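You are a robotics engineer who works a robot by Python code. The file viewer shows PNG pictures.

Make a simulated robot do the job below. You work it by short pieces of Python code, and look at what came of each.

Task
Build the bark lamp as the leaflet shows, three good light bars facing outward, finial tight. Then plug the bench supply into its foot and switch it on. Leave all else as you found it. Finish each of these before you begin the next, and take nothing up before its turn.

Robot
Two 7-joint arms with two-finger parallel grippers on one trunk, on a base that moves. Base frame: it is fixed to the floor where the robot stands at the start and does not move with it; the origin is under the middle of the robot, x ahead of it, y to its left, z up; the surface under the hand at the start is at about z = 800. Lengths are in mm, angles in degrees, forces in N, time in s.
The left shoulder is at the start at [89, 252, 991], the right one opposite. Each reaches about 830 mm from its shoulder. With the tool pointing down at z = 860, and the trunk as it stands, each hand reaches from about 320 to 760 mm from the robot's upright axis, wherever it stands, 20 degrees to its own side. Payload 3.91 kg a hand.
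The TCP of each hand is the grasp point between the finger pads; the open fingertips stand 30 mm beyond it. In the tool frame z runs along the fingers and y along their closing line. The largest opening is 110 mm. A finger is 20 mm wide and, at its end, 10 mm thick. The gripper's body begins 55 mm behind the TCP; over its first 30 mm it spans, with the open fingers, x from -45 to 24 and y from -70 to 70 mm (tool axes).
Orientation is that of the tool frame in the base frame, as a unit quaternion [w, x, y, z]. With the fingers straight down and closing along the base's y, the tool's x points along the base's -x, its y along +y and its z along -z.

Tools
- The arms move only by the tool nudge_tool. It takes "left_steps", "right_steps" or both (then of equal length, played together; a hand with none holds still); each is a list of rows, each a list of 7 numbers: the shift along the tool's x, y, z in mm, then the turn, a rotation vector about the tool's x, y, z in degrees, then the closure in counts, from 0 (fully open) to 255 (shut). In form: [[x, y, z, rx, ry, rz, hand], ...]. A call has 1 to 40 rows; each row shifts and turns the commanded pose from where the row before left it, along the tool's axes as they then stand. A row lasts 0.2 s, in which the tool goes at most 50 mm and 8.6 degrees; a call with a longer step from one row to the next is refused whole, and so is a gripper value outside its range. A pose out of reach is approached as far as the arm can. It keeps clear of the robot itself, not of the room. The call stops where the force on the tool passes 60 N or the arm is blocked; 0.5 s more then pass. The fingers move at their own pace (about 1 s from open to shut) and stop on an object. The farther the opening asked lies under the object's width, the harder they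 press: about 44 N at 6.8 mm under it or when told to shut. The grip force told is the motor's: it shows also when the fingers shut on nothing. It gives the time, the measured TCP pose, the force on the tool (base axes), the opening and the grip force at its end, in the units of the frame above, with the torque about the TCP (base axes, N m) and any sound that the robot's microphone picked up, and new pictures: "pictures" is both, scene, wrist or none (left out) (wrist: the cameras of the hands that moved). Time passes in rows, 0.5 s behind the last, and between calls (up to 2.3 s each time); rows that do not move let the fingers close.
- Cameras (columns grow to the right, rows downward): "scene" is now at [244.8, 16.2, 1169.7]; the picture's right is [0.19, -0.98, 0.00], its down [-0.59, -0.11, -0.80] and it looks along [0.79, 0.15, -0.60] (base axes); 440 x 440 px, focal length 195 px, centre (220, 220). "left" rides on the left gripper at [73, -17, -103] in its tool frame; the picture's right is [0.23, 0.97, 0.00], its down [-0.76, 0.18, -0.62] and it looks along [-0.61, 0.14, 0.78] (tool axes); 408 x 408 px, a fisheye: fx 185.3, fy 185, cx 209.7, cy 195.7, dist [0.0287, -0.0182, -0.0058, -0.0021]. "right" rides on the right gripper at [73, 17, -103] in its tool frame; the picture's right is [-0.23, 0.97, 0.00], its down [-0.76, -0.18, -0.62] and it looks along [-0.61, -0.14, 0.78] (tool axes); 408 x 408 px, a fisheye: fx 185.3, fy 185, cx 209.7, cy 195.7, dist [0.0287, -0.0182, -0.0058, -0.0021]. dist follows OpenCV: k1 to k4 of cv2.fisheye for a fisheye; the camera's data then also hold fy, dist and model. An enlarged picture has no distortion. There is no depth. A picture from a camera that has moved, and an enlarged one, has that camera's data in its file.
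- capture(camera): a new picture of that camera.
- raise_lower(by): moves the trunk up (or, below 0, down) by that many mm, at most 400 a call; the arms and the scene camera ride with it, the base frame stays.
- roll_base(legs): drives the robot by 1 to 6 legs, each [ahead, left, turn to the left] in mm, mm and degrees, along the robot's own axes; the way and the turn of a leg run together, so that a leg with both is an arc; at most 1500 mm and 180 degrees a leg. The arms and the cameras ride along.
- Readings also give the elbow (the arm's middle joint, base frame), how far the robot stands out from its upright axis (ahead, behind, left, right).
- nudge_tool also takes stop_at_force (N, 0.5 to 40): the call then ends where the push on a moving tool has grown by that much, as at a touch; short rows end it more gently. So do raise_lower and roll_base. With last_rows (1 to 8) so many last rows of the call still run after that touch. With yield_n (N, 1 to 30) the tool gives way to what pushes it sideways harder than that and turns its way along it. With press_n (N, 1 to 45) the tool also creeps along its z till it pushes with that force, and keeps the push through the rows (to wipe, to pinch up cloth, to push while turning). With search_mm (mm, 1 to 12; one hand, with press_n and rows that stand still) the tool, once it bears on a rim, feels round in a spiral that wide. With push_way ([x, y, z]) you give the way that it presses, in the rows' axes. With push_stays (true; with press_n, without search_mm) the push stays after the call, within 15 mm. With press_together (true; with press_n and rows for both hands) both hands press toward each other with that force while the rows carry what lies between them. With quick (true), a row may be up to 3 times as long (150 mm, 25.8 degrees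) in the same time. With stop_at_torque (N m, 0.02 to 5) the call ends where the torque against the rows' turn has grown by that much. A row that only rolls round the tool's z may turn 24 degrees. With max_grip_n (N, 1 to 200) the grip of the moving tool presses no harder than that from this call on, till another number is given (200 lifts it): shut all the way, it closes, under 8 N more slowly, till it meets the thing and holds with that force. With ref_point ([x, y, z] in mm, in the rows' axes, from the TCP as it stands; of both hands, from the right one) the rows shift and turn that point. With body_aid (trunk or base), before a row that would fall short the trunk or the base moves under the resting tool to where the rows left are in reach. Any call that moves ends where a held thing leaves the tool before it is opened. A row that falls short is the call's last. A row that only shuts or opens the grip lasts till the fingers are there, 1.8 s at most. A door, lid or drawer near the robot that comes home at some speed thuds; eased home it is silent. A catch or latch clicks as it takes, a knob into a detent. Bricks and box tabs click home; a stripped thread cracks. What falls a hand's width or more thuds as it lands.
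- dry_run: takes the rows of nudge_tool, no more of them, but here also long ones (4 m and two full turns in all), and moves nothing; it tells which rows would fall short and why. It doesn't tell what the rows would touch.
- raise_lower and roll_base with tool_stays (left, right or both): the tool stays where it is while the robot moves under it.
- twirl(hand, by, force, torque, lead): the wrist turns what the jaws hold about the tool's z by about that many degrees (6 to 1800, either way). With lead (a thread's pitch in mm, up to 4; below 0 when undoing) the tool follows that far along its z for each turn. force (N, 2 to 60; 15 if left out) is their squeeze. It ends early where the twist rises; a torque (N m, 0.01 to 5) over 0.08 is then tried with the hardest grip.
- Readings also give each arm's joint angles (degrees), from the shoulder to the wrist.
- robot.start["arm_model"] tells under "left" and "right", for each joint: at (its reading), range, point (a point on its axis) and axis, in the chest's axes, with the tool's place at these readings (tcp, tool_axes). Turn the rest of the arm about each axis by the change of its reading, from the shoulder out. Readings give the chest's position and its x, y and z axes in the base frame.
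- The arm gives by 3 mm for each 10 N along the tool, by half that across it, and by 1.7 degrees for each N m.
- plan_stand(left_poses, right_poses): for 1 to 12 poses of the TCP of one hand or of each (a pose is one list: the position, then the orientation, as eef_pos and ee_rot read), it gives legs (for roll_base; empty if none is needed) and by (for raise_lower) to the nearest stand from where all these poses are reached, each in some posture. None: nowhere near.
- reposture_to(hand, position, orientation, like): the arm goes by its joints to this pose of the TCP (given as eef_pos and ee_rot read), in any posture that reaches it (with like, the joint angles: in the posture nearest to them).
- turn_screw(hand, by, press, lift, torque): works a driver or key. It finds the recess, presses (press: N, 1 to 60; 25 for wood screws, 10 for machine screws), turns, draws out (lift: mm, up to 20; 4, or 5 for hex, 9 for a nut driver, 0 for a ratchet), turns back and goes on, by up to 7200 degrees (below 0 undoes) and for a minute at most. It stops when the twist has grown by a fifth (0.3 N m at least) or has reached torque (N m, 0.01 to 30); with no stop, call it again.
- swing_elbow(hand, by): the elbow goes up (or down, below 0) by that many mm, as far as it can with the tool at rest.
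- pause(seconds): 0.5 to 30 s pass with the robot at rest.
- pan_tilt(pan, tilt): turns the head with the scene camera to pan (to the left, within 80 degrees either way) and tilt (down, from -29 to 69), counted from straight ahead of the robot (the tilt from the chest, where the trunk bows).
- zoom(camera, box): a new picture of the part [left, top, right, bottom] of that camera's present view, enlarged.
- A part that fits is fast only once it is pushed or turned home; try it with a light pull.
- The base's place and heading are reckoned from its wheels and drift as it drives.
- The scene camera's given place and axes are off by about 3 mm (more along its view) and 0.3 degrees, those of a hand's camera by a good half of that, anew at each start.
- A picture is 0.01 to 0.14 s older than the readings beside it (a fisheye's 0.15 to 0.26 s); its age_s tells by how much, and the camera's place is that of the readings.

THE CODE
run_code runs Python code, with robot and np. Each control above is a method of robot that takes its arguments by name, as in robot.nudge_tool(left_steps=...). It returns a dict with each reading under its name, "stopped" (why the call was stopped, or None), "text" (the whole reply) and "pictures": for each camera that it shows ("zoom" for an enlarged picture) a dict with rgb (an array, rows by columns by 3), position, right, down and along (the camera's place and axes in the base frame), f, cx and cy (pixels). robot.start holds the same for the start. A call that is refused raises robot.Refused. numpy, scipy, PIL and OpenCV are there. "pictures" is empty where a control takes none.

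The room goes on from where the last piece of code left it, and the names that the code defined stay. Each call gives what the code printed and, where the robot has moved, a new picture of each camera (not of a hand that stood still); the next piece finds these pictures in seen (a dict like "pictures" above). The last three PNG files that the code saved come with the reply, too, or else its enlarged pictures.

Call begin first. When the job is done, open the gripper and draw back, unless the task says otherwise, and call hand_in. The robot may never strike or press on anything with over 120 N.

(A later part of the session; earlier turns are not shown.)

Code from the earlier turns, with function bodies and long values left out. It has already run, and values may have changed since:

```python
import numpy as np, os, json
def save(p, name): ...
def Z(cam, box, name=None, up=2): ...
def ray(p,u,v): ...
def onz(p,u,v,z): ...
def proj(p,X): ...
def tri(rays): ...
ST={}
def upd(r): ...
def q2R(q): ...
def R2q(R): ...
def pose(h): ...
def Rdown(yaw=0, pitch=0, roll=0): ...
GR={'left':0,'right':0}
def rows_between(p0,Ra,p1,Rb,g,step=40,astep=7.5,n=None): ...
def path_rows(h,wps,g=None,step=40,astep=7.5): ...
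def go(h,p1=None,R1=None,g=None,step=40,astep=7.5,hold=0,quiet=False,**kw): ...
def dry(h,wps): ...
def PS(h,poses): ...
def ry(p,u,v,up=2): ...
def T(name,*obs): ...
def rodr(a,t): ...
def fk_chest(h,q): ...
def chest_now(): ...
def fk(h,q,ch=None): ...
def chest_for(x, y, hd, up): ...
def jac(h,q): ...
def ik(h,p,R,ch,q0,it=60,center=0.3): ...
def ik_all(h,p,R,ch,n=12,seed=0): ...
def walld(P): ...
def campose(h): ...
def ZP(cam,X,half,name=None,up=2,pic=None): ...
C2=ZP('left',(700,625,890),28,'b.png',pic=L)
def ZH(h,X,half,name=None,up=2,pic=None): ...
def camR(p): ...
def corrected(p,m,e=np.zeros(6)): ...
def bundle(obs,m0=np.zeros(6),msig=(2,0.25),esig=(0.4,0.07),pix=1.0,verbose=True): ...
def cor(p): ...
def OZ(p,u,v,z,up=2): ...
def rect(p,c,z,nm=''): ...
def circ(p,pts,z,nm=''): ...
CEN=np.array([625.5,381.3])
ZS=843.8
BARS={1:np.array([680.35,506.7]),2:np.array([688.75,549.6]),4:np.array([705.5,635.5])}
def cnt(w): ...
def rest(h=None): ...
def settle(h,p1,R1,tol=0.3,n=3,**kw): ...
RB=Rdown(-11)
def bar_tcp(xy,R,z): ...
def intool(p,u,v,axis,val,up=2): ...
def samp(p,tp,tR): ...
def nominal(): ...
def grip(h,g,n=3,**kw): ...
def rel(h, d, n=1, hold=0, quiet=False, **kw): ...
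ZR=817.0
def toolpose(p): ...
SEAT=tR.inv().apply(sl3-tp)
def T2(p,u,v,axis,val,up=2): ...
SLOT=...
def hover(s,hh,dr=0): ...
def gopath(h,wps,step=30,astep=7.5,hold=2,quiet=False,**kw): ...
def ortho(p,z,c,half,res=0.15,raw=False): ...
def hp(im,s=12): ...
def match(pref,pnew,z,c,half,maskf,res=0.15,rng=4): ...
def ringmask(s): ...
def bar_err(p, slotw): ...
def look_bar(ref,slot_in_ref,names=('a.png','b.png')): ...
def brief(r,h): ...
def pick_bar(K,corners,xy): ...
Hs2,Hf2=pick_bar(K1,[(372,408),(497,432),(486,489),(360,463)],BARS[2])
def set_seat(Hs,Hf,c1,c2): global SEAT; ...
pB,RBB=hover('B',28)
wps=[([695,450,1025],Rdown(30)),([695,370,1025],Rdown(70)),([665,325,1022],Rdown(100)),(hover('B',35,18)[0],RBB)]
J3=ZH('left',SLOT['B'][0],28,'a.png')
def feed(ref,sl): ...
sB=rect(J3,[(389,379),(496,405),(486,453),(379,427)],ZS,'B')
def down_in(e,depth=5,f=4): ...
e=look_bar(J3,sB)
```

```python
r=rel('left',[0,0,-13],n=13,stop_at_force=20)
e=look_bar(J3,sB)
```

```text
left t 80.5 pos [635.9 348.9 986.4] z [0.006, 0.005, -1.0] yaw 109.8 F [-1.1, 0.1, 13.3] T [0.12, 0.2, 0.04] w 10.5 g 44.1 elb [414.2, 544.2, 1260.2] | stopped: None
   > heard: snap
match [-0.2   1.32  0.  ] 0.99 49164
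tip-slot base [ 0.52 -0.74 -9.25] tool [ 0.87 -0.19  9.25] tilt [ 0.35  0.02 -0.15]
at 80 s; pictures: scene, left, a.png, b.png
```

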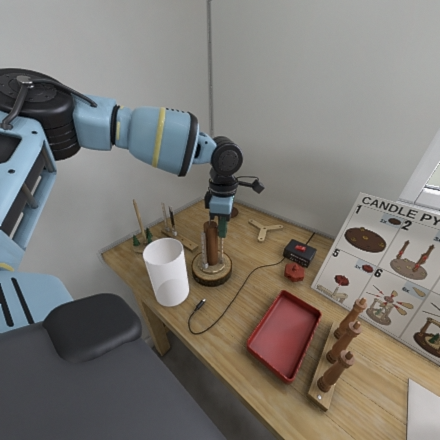

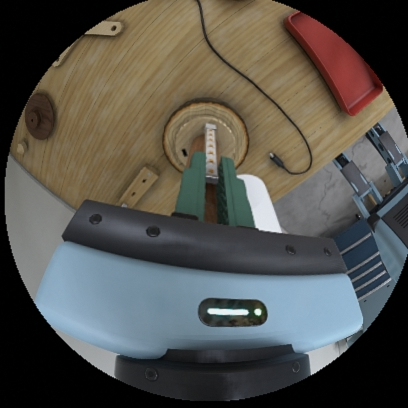

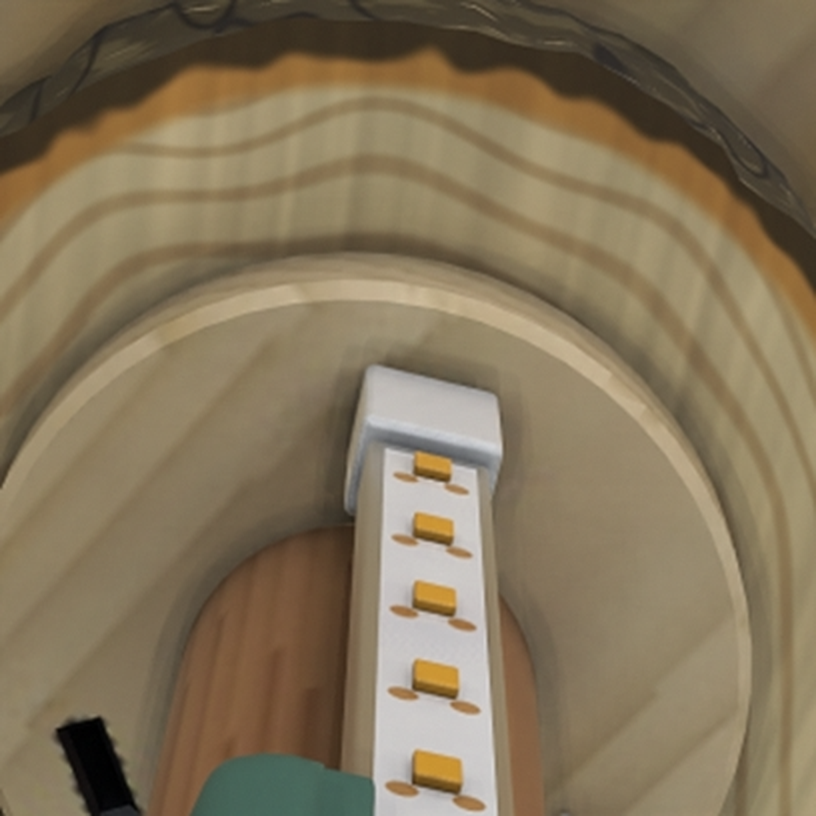

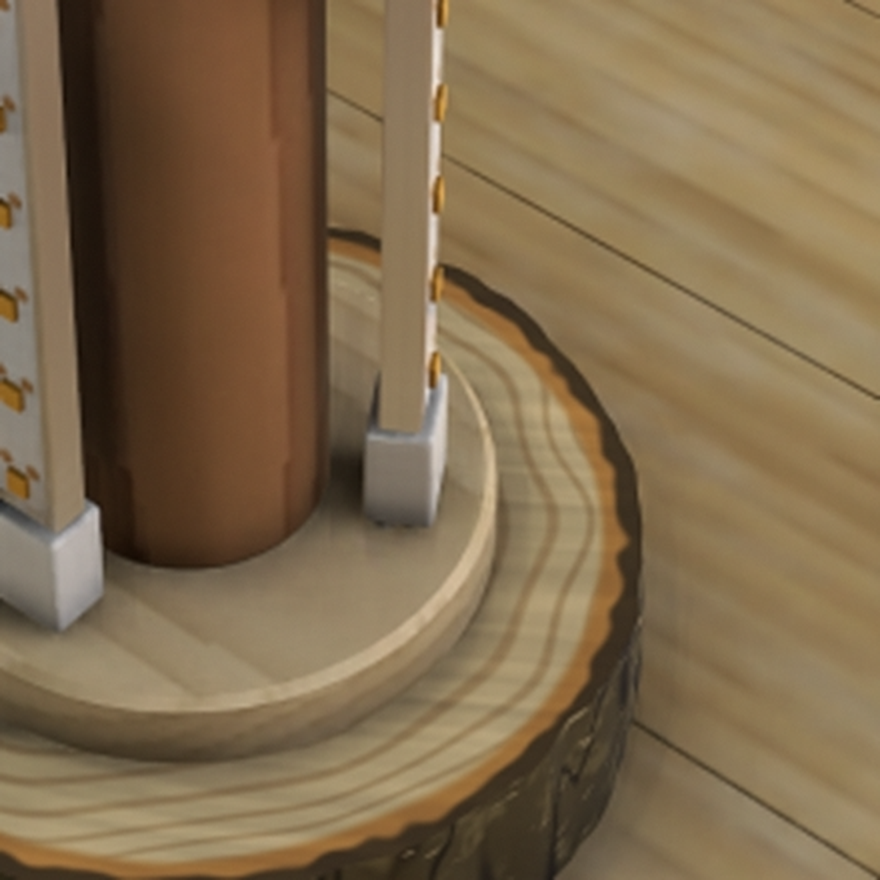

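```python
r=rel('left',[0,0,4.5],n=3,hold=2)
r=grip('left',cnt(30),n=3)
r=rel('left',[0,0,90],n=4,quiet=True)
for u,v in [(815,392),(680,600),(542,814)]:
    P=OZ(C2,u,v,802); print(P,'dist from bar4',(P[:2]-BARS[4])@np.array([0.191,0.982]))
wps=[([690,500,1085],Rdown(20)),(bar_tcp(BARS[4],RB,1070)-[6,30,0],RB)]
dry('left',wps+[(bar_tcp(BARS[4],RB,1070),RB),(bar_tcp(BARS[4],RB,955),RB)])
r=gopath('left',wps,step=30)
r=go('left',bar_tcp(BARS[4],RB,1060),RB,step=10,stop_at_force=6)
```

```text
left t 81.5 pos [636.3 348.8 986.4] z [0.002, 0.003, -1.0] yaw 109.8 F [-0.7, 0.3, 3.7] T [0.12, 0.08, -0.02] w 10.5 g 43.4 elb [414.2, 544.2, 1260.2] | stopped: None
   > left_mean force: [-0.36, 0.42, 4.15]
   > right_mean force: [-0.25, 0.12, 0.13]
left t 82.9 pos [636.3 348.8 986.5] z [0.003, 0.005, -1.0] yaw 109.8 F [-0.3, -0.3, 0.3] T [0.02, -0.03, 0.02] w 30.7 g 0.1 elb [415.7, 544.6, 1262.7] | stopped: None
   > left_mean force: [-0.05, -0.09, 0.13]
   > right_mean force: [-0.16, -0.18, 0.09]
[728.64 727.01 802.  ] dist from bar4 94.2836037910225
[772.7  718.53 802.  ] dist from bar4 94.36859099443303
[827.45 708.19 802.  ] dist from bar4 94.66973051765123
every row is in reach
left t 88.2 pos [ 695.8  605.  1069.5] z [0.002, 0.002, -1.0] yaw -11.1 F [0.2, -0.8, 0.2] T [-0.01, -0.03, 0.01] w 30.7 g 0.0 elb [389.3, 598.2, 1219.2] | stopped: None
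   > left_mean force: [-0.34, 0.66, 0.29]
   > right_mean force: [-0.43, 0.16, -0.4]
left t 89.9 pos [ 701.3  635.5 1061.4] z [-0.006, -0.003, -1.0] yaw -10.8 F [0.3, 0.7, 0.5] T [0.03, -0.03, -0.01] w 30.7 g 0.0 elb [401.1, 591.9, 1214.8] | stopped: None
at 90 s; pictures: scene, left
```

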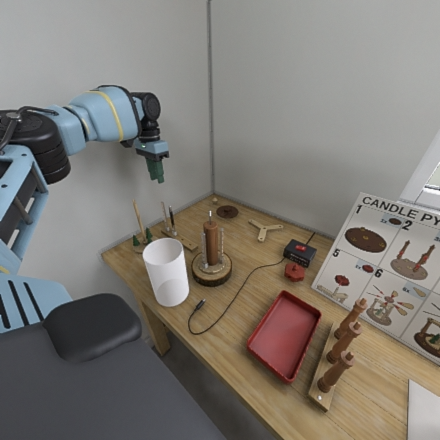

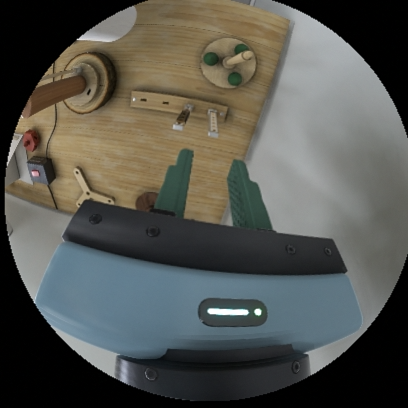

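```python
r=go('left',bar_tcp(BARS[4],RB,990),RB,step=10,stop_at_force=5,hold=1)
K2=ZH('left',np.r_[BARS[4],940],40,'a.png')
ZP('scene',np.r_[BARS[4],1000],45,'b.png');
```

```text
left t 93.1 pos [703.  638.4 989.3] z [0.0, 0.0, -1.0] yaw -10.9 F [-0.6, 0.6, -0.1] T [-0.01, -0.03, 0.01] w 30.7 g 0.0 elb [397.6, 608.2, 1187.5] | stopped: None
at 93 s; pictures: scene, left, a.png, b.png
```

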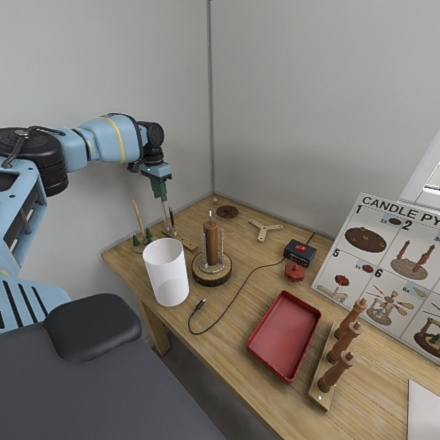

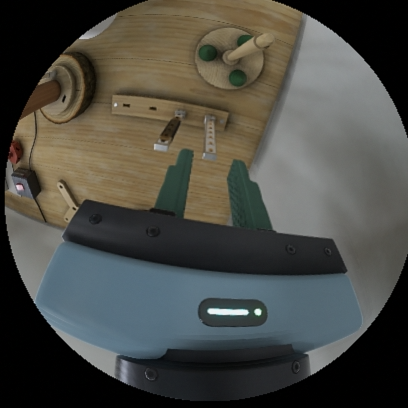

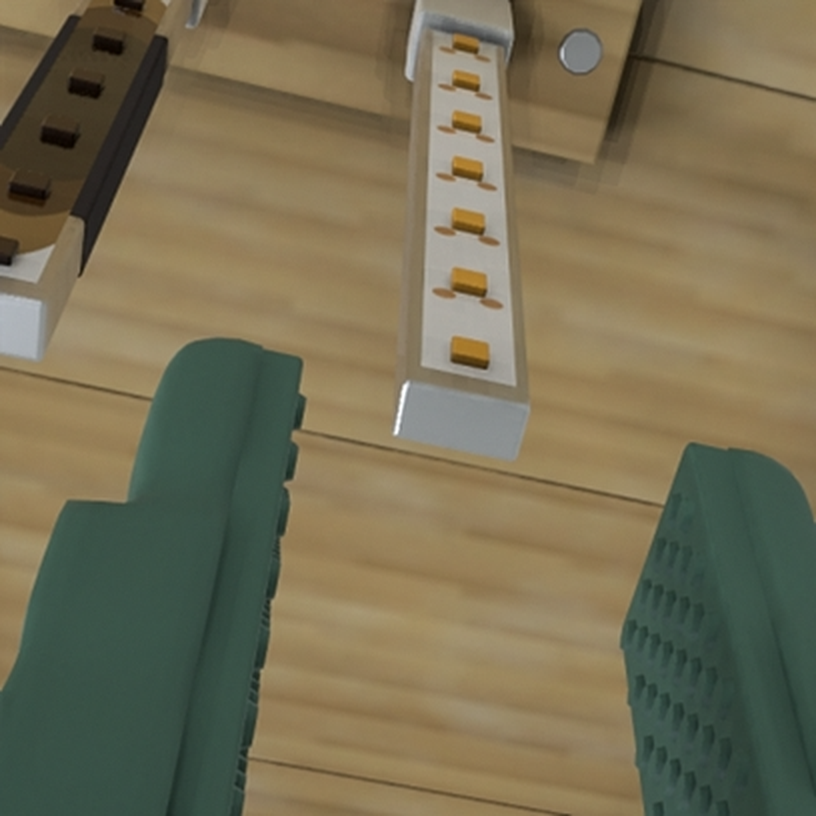

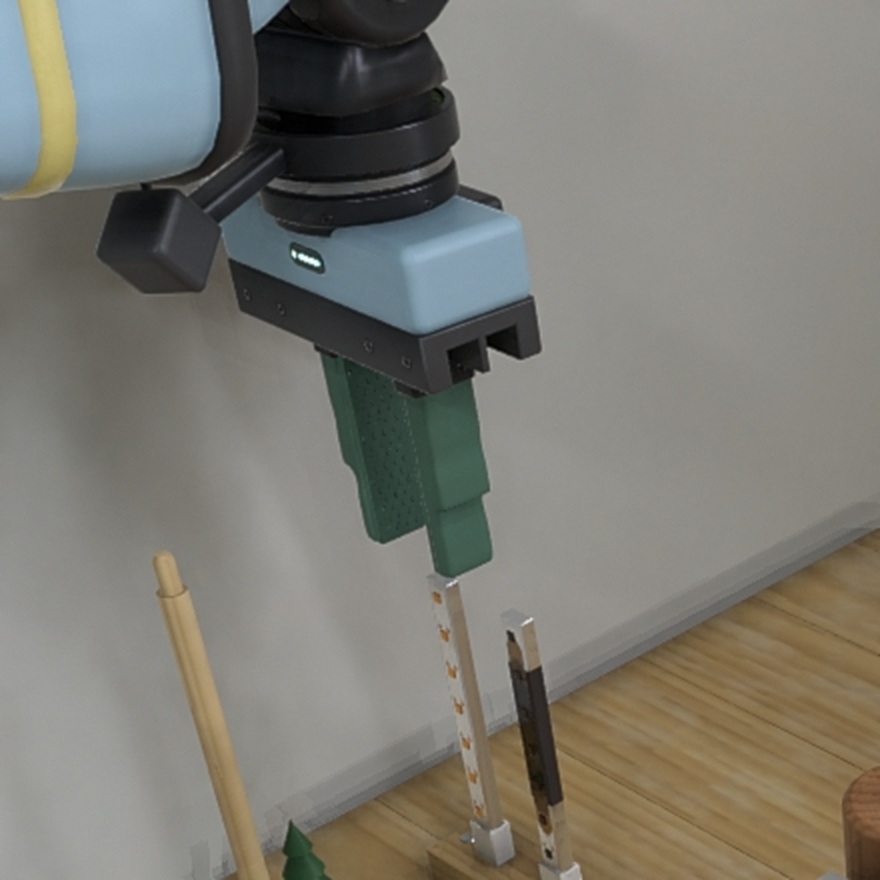

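```python
Hs4,Hf4=pick_bar(K2,[(406,379),(530,403),(519,460),(394,435)],BARS[4])
```

```text
bar [702.1  638.39 949.4 ] len 11.4 wid 5.6 long dir 80.0
move [ -3.81  -0.42 -30.4 ]
left t 95.1 pos [700.5 636.7 959.3] z [0.002, -0.0, -1.0] yaw -10.9 F [-0.5, -0.2, 0.1] T [-0.01, 0.01, 0.0] w 30.7 g 0.1 elb [396.8, 613.4, 1176.2] | stopped: None
   > left_mean force: [0.19, 0.08, -0.15]
   > right_mean force: [0.08, -0.07, 0.09]
left t 96.3 pos [700.4 636.7 959.3] z [0.002, 0.004, -1.0] yaw -11.5 F [-0.3, -0.9, -0.2] T [0.05, -0.01, 0.02] w 10.6 g 44.1 elb [396.8, 613.4, 1176.2] | stopped: None
   > left_mean force: [0.27, 0.09, 0.32]
   > right_mean force: [0.05, -0.05, -0.02]
left t 98.3 pos [700.6 635.9 975.9] z [0.002, 0.002, -1.0] yaw -11.5 F [0.8, 0.4, -0.3] T [-0.01, -0.03, 0.02] w 10.6 g 44.5 elb [393.2, 608.2, 1182.5] | stopped: None
left t 99.4 pos [ 700.6  636.1 1019.8] z [0.002, 0.002, -1.0] yaw -11.5 F [-1.2, -0.7, -0.2] T [-0.01, -0.02, 0.01] w 10.6 g 44.0 elb [393.2, 607.7, 1191.6] | stopped: None
   > left_mean force: [0.06, -0.2, -0.34]
   > right_mean force: [0.07, -0.05, 0.27]
at 99 s; pictures: scene, left, a.png, b.png
```

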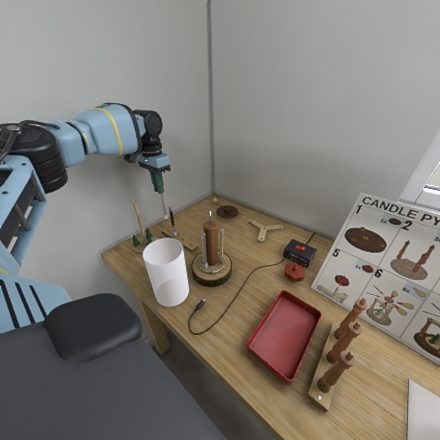

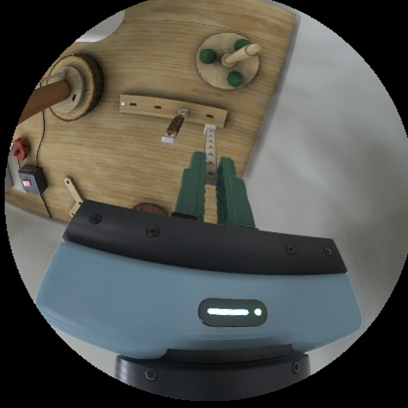

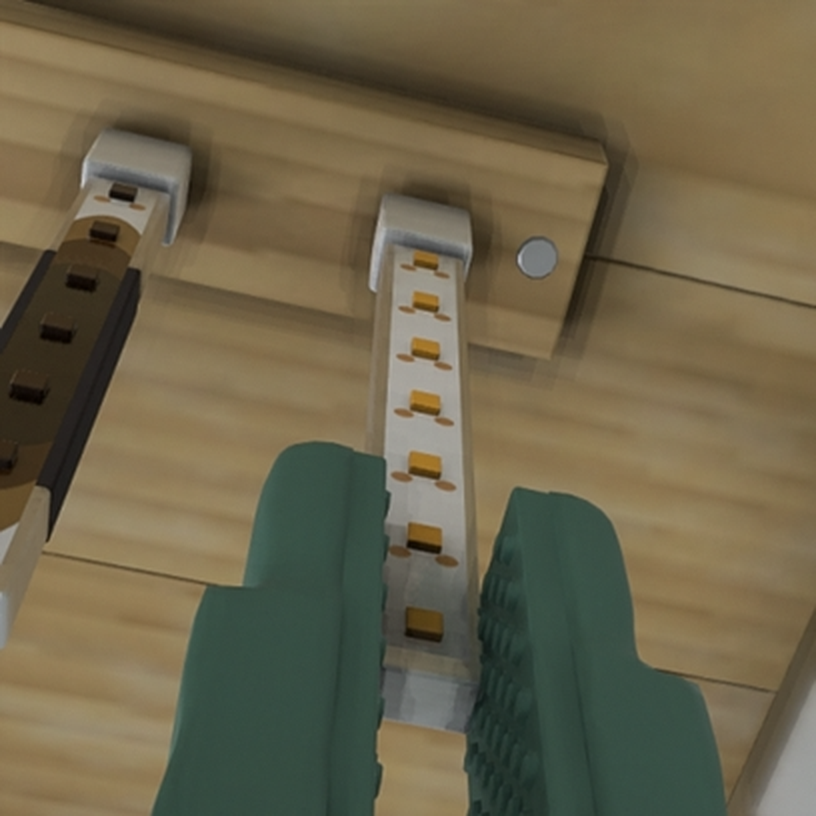

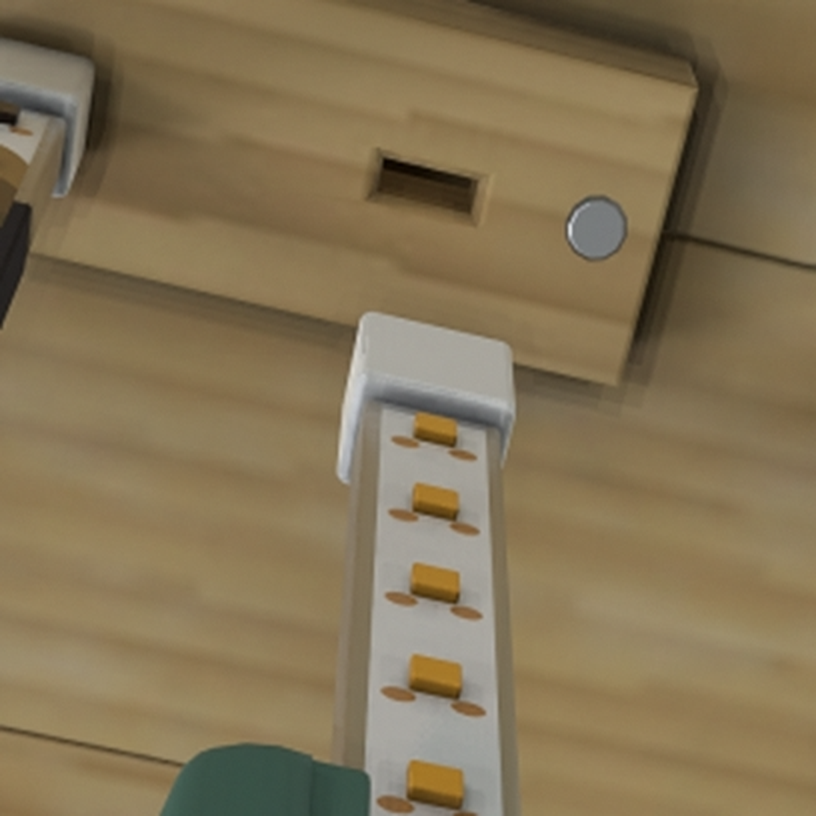

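```python
set_seat(Hs4,Hf4,(365,311),(510,344))
CUR='C'; pC,RC=hover('C',28)
wps=[([742,625,1025],RB),([720,500,1025],RB),([700,470,1025],Rdown(-70)),([680,445,1022],RC),(hover('C',35,18)[0],RC)]
dry('left',wps+[(pC,RC),(hover('C',-8)[0],RC)])
r=gopath('left',wps,step=22,hold=0)
r=go('left',pC,RC,step=6,hold=2); print(pC,ST['left_joint angles'])
J4=ZH('left',SLOT['C'][0],28,'a.png')
ZP('scene',np.r_[CEN,920],45,'b.png');
```

```text
collar [ -0.53  -6.8  142.05] [ -0.36   6.57 142.05] SEAT [ -4.83  -0.02 142.05]
every row is in reach
left t 105.2 pos [ 661.9  422.8 1019.9] z [0.0, 0.004, -1.0] yaw -130.2 F [0.4, 0.8, -0.1] T [0.01, 0.02, -0.04] w 10.6 g 43.5 elb [401.8, 590.1, 1209.1] | stopped: None
left t 106.5 pos [ 648.9  408.6 1014.1] z [-0.002, 0.004, -1.0] yaw -130.2 F [0.4, 0.5, -1.3] T [-0.02, 0.0, -0.03] w 10.6 g 43.7 elb [403.7, 592.8, 1205.4] | stopped: None
   > left_mean force: [-0.11, -0.08, -0.02]
   > right_mean force: [0.2, -0.09, 0.3]
[ 648.99  408.12 1013.85] [-31.2, 122.6, 62.9, 92.9, 105.6, -88.5, -87.8]
at 107 s; pictures: scene, left, a.png, b.png
```

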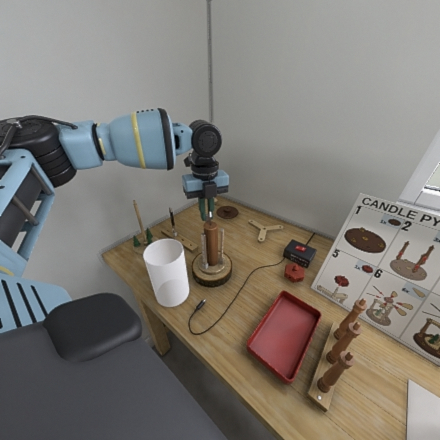

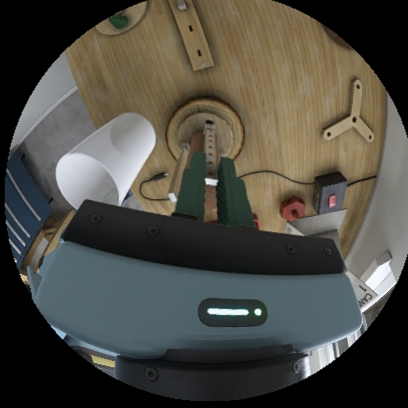

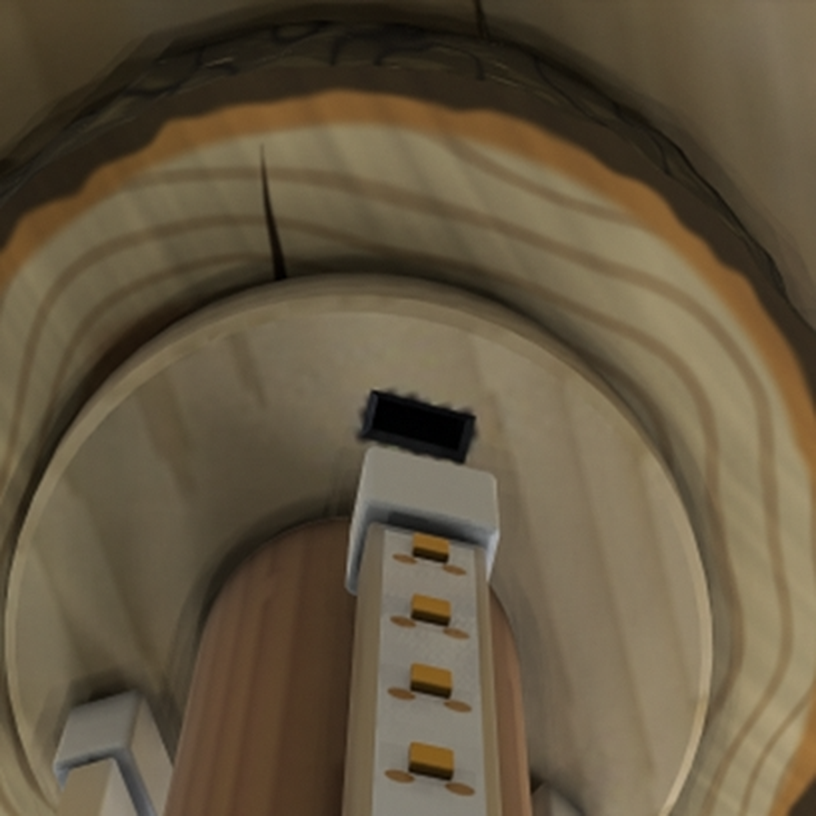

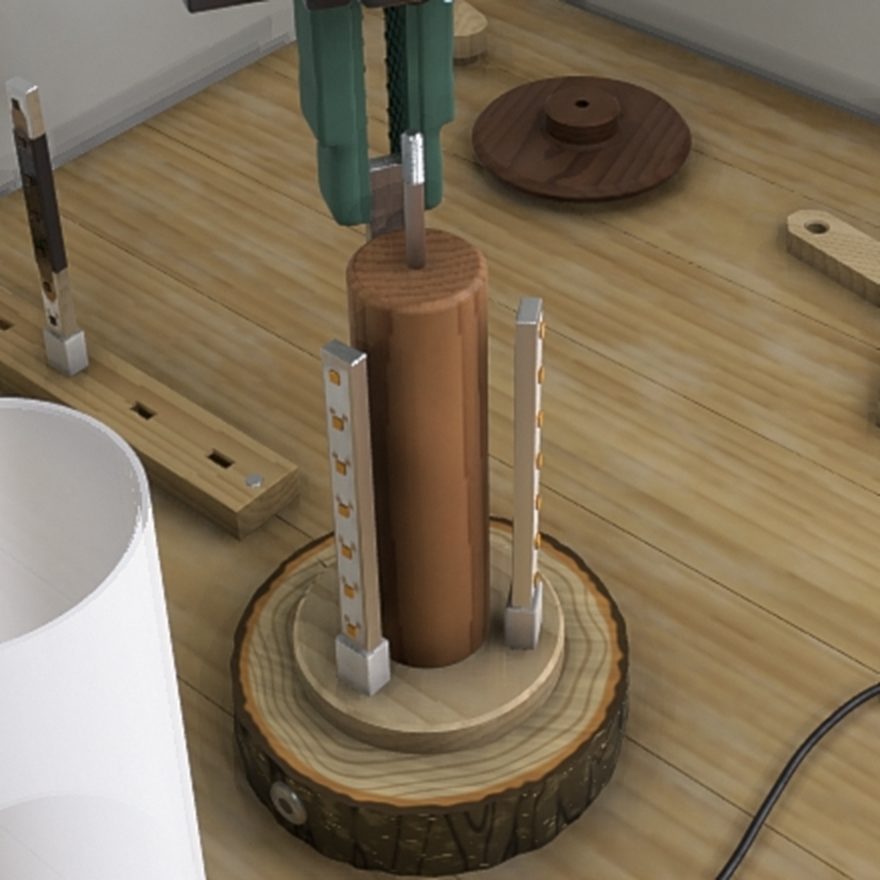

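```python
sC=rect(J4,[(371,389),(477,415),(467,464),(359,437)],ZS,'C')
print('collar',T2(J4,369,446,2,SEAT[2]),T2(J4,494,474,2,SEAT[2]))
e=bar_err(J4,sC)
rel('left',[-e[0],-e[1],-(e[2]-4)],n=3,hold=2,quiet=True)
e=look_bar(J4,sC,(None,None))
r=down_in(e)
e=look_bar(J4,sC,('a.png',None))
```

```text
C [644.73 404.59 843.8 ] len 12.7 wid 5.5 long dir 139.6
collar [ -0.55  -7.01 142.05] [ -0.33   6.41 142.05]
tip-slot base [ 0.84 -0.16 18.52] tool [  0.48   0.65 -18.53] tilt [ 0.28  0.18 -0.17]
match [ 1.8  -0.12  0.  ] 1.0 57049
tip-slot base [-0.47  0.74  4.84] tool [ 0.28 -0.85 -4.84] tilt [ 0.16  0.2  -0.21]
left t 110.4 pos [648.1 407.3 993.5] z [-0.003, 0.001, -1.0] yaw -130.2 F [-0.2, 0.1, -1.0] T [-0.05, 0.04, 0.01] w 10.6 g 43.9 elb [403.5, 595.6, 1202.3] | stopped: stopped in row 11 (left hand): the force on the tool changed by as much as was asked; the commanded pose now lies on the row's line, as far along as the tool got
match [ 1.03 -0.94  0.  ] 0.99 54771
tip-slot base [-0.19 -0.88 -0.97] tool [-0.8   0.42  0.97] tilt [ 0.1   0.07 -0.26]
at 110 s; pictures: scene, left, a.png
```

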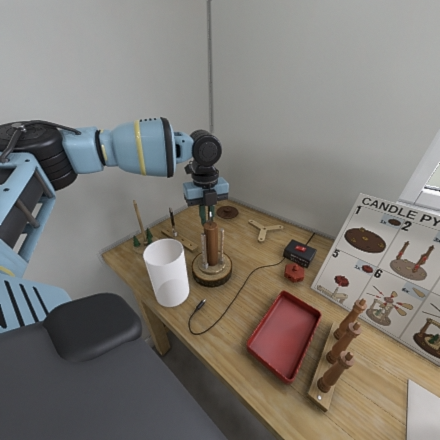

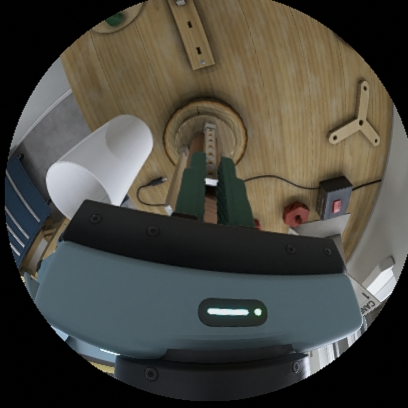

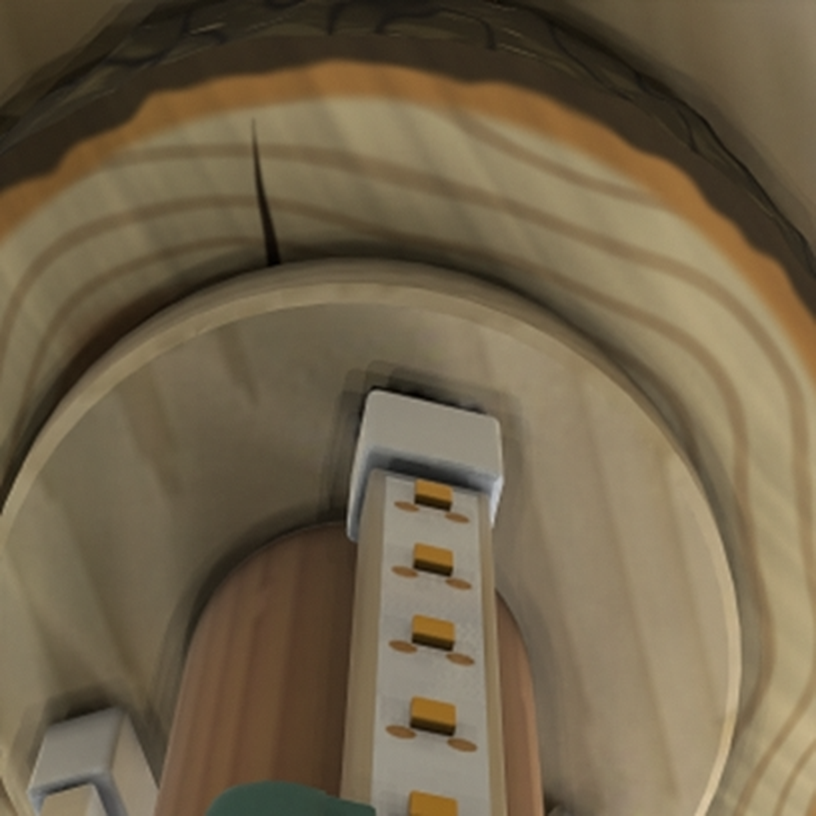

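```python
r=down_in(np.array([e[0],e[1],0.0]),depth=6,f=6)
e=look_bar(J4,sC,('a.png',None))
```

```text
left t 112.7 pos [648.6 405.9 991.7] z [-0.003, 0.003, -1.0] yaw -130.2 F [0.1, -0.2, -0.5] T [-0.03, 0.03, 0.03] w 10.6 g 44.1 elb [405.5, 595.5, 1197.9] | stopped: stopped in row 8 (left hand): the force on the tool changed by as much as was asked; the commanded pose now lies on the row's line, as far along as the tool got
match [ 0.11 -0.64  0.  ] 0.99 52648
tip-slot base [-0.19 -1.18 -4.53] tool [-1.03  0.64  4.53] tilt [ 0.22  0.09 -0.27]
at 113 s; pictures: scene, a.png
```

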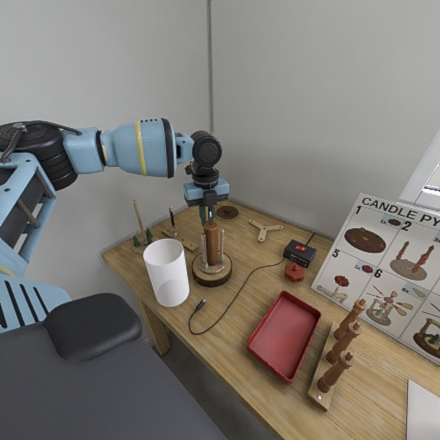

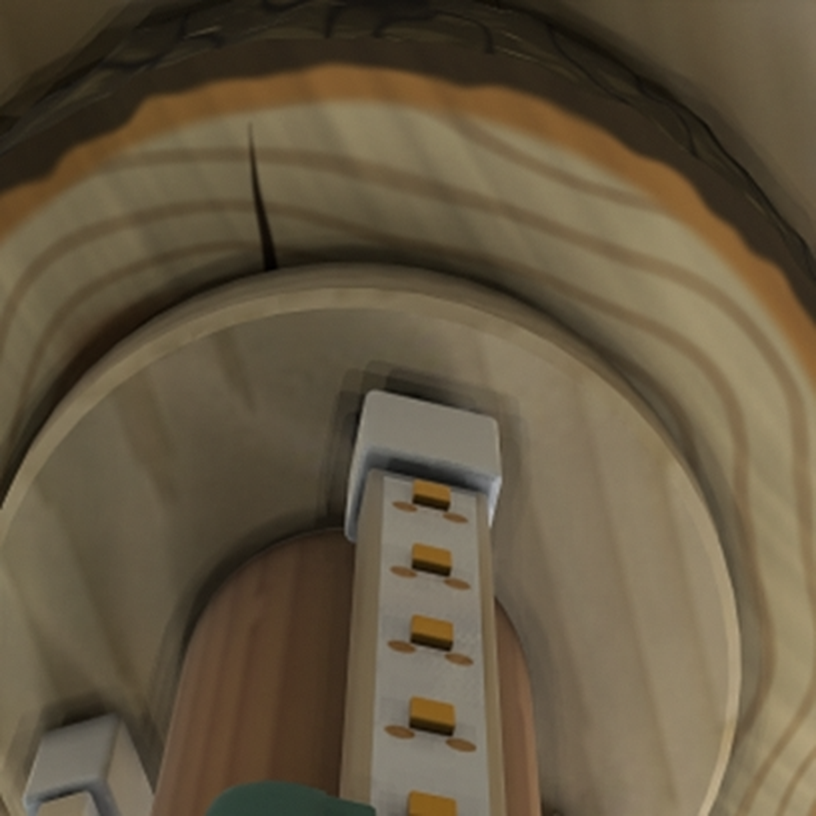

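```python
r=rel('left',[0,0,-13],n=13,stop_at_force=20)
e=look_bar(J4,sC,('a.png',None))
```

```text
left t 115.5 pos [647.4 408.2 986.2] z [0.001, -0.006, -1.0] yaw -130.2 F [-1.7, -0.2, 12.5] T [0.04, 0.29, -0.02] w 10.6 g 44.3 elb [405.4, 595.0, 1198.5] | stopped: None
   > heard: snap
match [ 0.47 -1.95  0.  ] 0.99 48991
tip-slot base [ 0.15 -1.35 -9.72] tool [-0.93  0.94  9.72] tilt [-0.29 -0.03 -0.14]
at 115 s; pictures: scene, left, a.png
```

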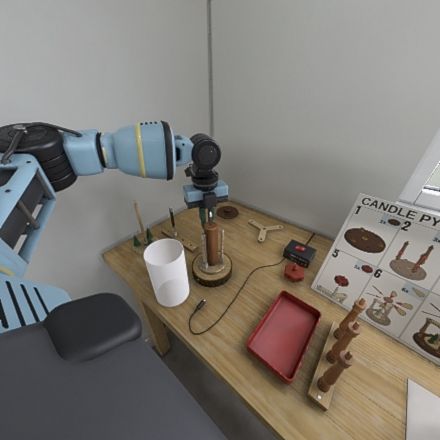

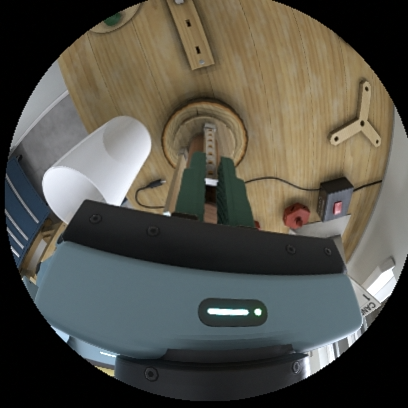

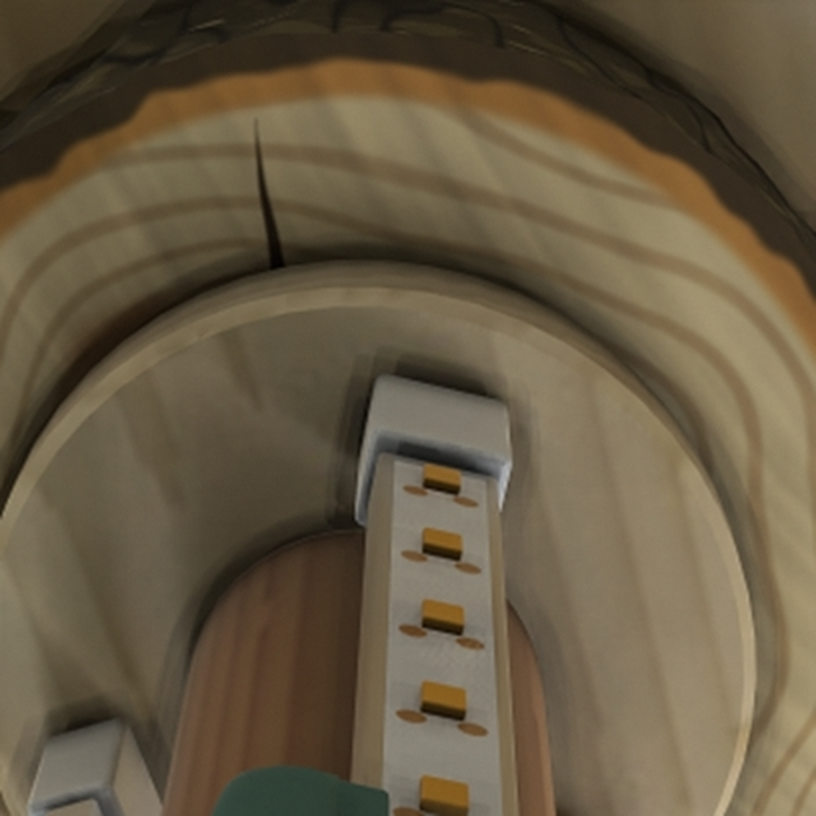

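```python
r=rel('left',[0,0,4.5],n=3,hold=2)
r=grip('left',cnt(30),n=3)
r=rel('left',[0,0,105],n=4,quiet=True)
r=go('left',[640,410,1100],Rdown(-131),g=0,hold=3)
M1=ZH('left',np.r_[CEN,900],45,'a.png')
M2=ZH('left',[500,443,900],55,'b.png')
r=go('left',[570,440,1090],Rdown(-11),hold=3)
M3=ZH('left',[500,443,950],65,'c.png')
```

```text
left t 116.5 pos [647.7 408.2 986.2] z [-0.001, -0.007, -1.0] yaw -130.2 F [-2.4, -0.2, 5.3] T [-0.03, 0.18, -0.03] w 10.6 g 44.1 elb [405.4, 595.0, 1198.5] | stopped: None
   > left_mean force: [-0.72, 0.22, 5.98]
   > right_mean force: [0.06, 0.24, -0.43]
left t 117.9 pos [647.7 408.2 986.6] z [0.001, -0.006, -1.0] yaw -130.2 F [0.1, 0.8, 0.2] T [0.0, 0.02, -0.03] w 31.1 g 0.1 elb [404.7, 599.1, 1194.3] | stopped: None
   > left_mean force: [0.02, -0.09, -0.3]
   > right_mean force: [-0.12, -0.06, -0.04]
left t 120.6 pos [ 640.8  409.9 1099.3] z [-0.001, 0.002, -1.0] yaw -131.3 F [-0.9, 0.2, 0.1] T [0.0, -0.01, 0.03] w 109.3 g 0.1 elb [391.5, 588.1, 1240.6] | stopped: None
   > left_mean force: [0.04, -0.19, 0.15]
   > right_mean force: [0.01, -0.02, -0.22]
left t 124.7 pos [ 570.8  440.2 1089. ] z [0.002, 0.004, -1.0] yaw -10.9 F [0.8, -0.3, 0.3] T [-0.03, 0.01, -0.01] w 109.3 g 0.0 elb [335.8, 634.3, 1227.7] | stopped: None
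   > left_mean force: [0.4, 0.12, 0.08]
   > right_mean force: [0.03, 0.03, 0.06]
at 125 s; pictures: scene, left, a.png, b.png, c.png
```

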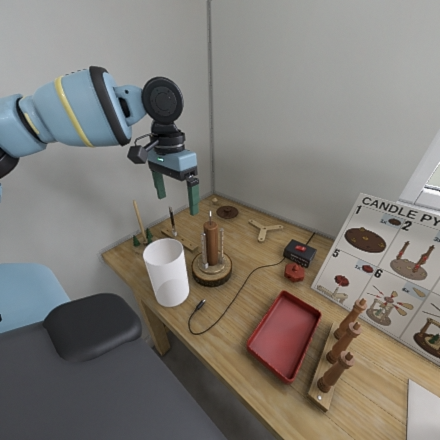

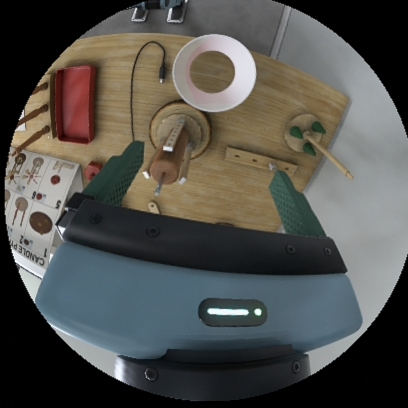

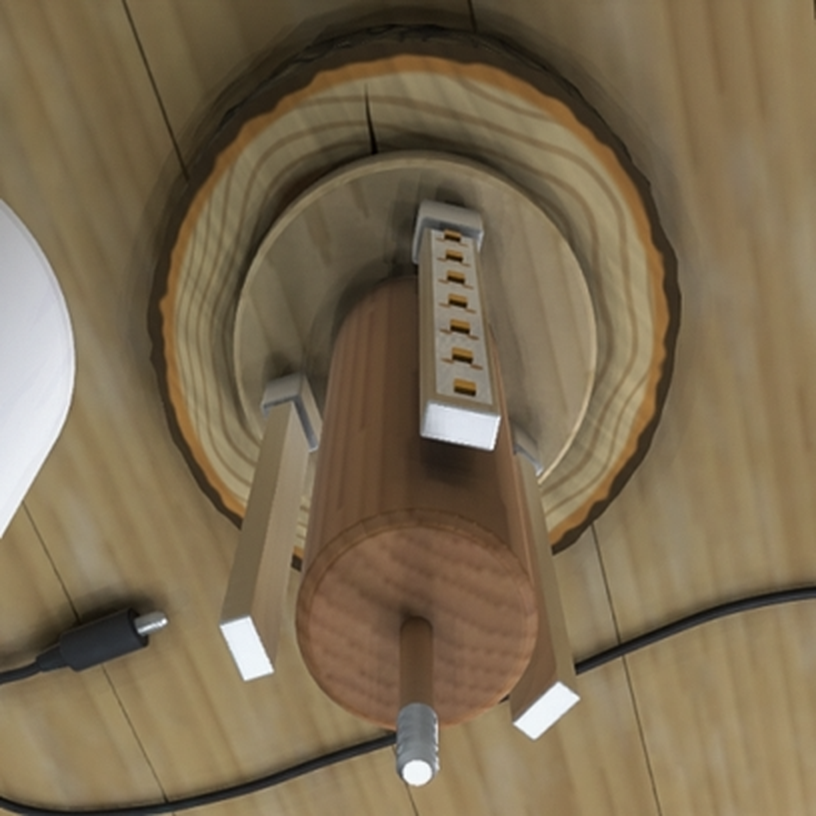

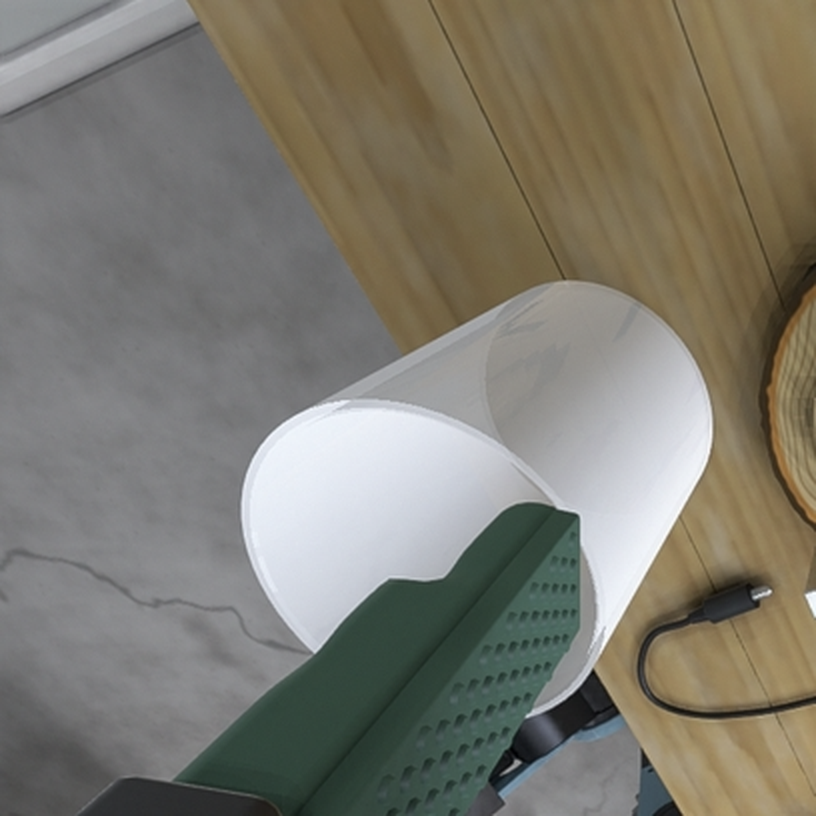

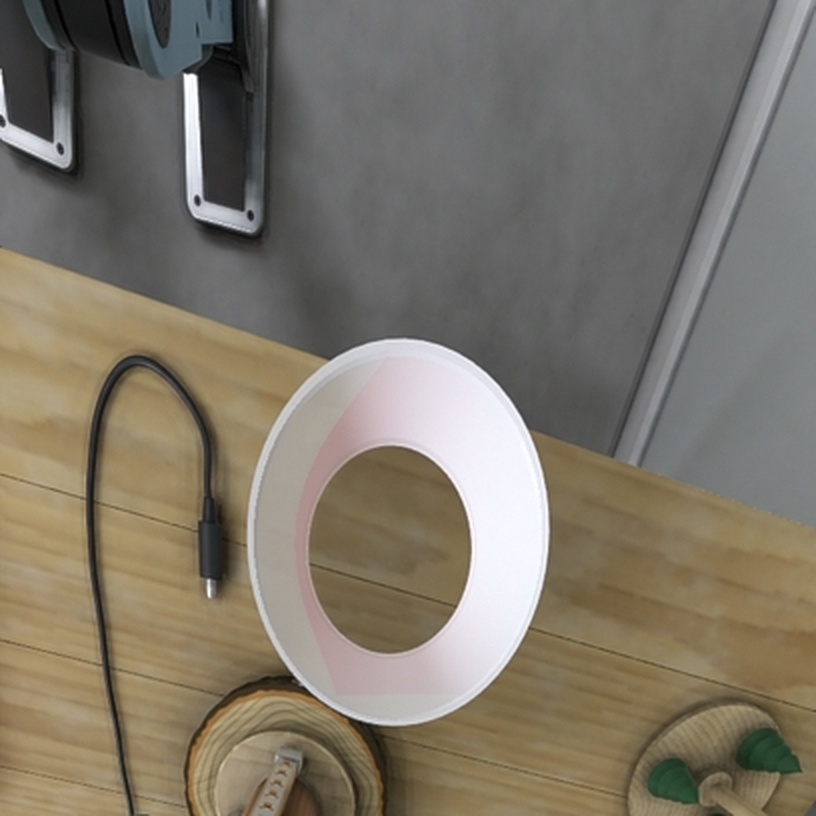

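```python
top3=[(400,337),(247,540),(550,540),(398,725),(290,395),(510,395),(290,668),(510,665)]
top2=[(240,510),(350,398),(270,432),(306,644),(560,700),(590,668),(470,425)]
for z in (960,965,970,975):
    circ(M3,top3,z,'M3 %d'%z); circ(M2,top2,z,'M2 %d'%z)
bot3=[(390,445),(309,548),(472,550),(390,653),(331,478),(450,478)]
for z in (800,802,804):
    circ(M3,bot3,z,'bot in M3 %d'%z); circ(M2,[(570,280),(713,420),(650,308),(695,360),(705,470)],z,'bot out M2')
print(tri([ray(cor(M1),(u+.5)/2-.5,(v+.5)/2-.5) for u,v in [(166,620)]]+[ray(cor(M3),(211+.5)/2-.5,(598+.5)/2-.5)]))
print(OZ(M1,418,772,1033.3))
for c in [[(429,402),(500,415),(493,449),(421,436)],[(221,625),(247,615),(273,672),(246,681)],[(513,724),(561,682),(580,698),(534,740)]]: rect(M1,c,976.2)
```

```text
M3 960 [501.46 441.71] r 49.76 res [-0.2  0.1 -0.3 -0.3  0.4 -0.1 -0.3  0.7]
M2 960 [493.78 442.12] r 49.25 res [ 0.1 -0.  -0.  -0.1  0.   0.  -0. ]
M3 965 [501.42 441.58] r 48.69 res [-0.2  0.1 -0.3 -0.3  0.4 -0.1 -0.2  0.7]
M2 965 [497.45 442.78] r 48.24 res [ 0.1 -0.  -0.  -0.1  0.   0.  -0. ]
M3 970 [501.37 441.46] r 47.63 res [-0.2  0.1 -0.3 -0.3  0.4 -0.1 -0.2  0.7]
M2 970 [501.11 443.44] r 47.24 res [ 0.1 -0.  -0.  -0.1  0.   0.  -0. ]
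M3 975 [501.32 441.33] r 46.57 res [-0.2  0.1 -0.3 -0.3  0.4 -0.1 -0.2  0.7]
M2 975 [504.78 444.1 ] r 46.23 res [ 0.1 -0.  -0.  -0.1  0.   0.  -0. ]
bot in M3 800 [500.98 440.88] r 45.16 res [ 0.  -0.1  0.1 -0.   0.1 -0.2]
bot out M2 [497.88 442.55] r 48.64 res [-0.1 -0.1  0.1 -0.   0.1]
bot in M3 802 [500.97 440.85] r 44.93 res [ 0.  -0.1  0.1 -0.   0.1 -0.2]
bot out M2 [498.74 442.7 ] r 48.40 res [-0.1 -0.1  0.1 -0.   0.1]
bot in M3 804 [500.96 440.83] r 44.70 res [ 0.  -0.1  0.1 -0.   0.1 -0.2]
bot out M2 [499.61 442.86] r 48.16 res [-0.1 -0.1  0.1 -0.   0.1]
(array([521.78, 342.99, 814.17]), [0.97, 0.97])
[ 624.73  381.74 1033.3 ]
 [644.22 403.81 976.2 ] len 11.5 wid 5.4 long dir 141.7
 [593.95 386.97 976.2 ] len 11.4 wid 5.1 long dir 80.8
 [634.94 351.19 976.2 ] len 11.6 wid 5.0 long dir 19.0
at 125 s; pictures: none, as the robot has not moved
```

```python
CEN=np.array([624.7,381.0]); SH=np.array([501.0,442.0])
dry('left',[(np.r_[SH,1030],RB),(np.r_[SH,968],RB),(np.r_[SH,1100],RB),(np.r_[SH+[15,-7],1215],RB),(np.r_[CEN,1215],RB),(np.r_[CEN,1100],RB),(np.r_[CEN,995],RB)])
r=go('left',np.r_[SH,1060],RB,hold=0,quiet=True)
r=go('left',np.r_[SH,1015],RB,step=15,hold=2); print(ST['left_joint angles'])
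N1=ZH('left',np.r_[SH,960],95,'a.png')
ZP('scene',np.r_[SH,960],50,'b.png');
```

```text
every row is in reach
left t 126.8 pos [ 501.1  442.6 1014.3] z [-0.006, 0.001, -1.0] yaw -10.9 F [-0.4, 0.3, 0.1] T [-0.02, 0.01, -0.01] w 109.3 g 0.1 elb [298.5, 671.7, 1170.7] | stopped: None
   > left_mean force: [0.05, -0.03, 0.0]
   > right_mean force: [-0.1, -0.29, -0.24]
[-5.3, 100.4, 46.9, 125.2, 104.4, -95.2, 42.7]
at 127 s; pictures: scene, left, a.png, b.png
```

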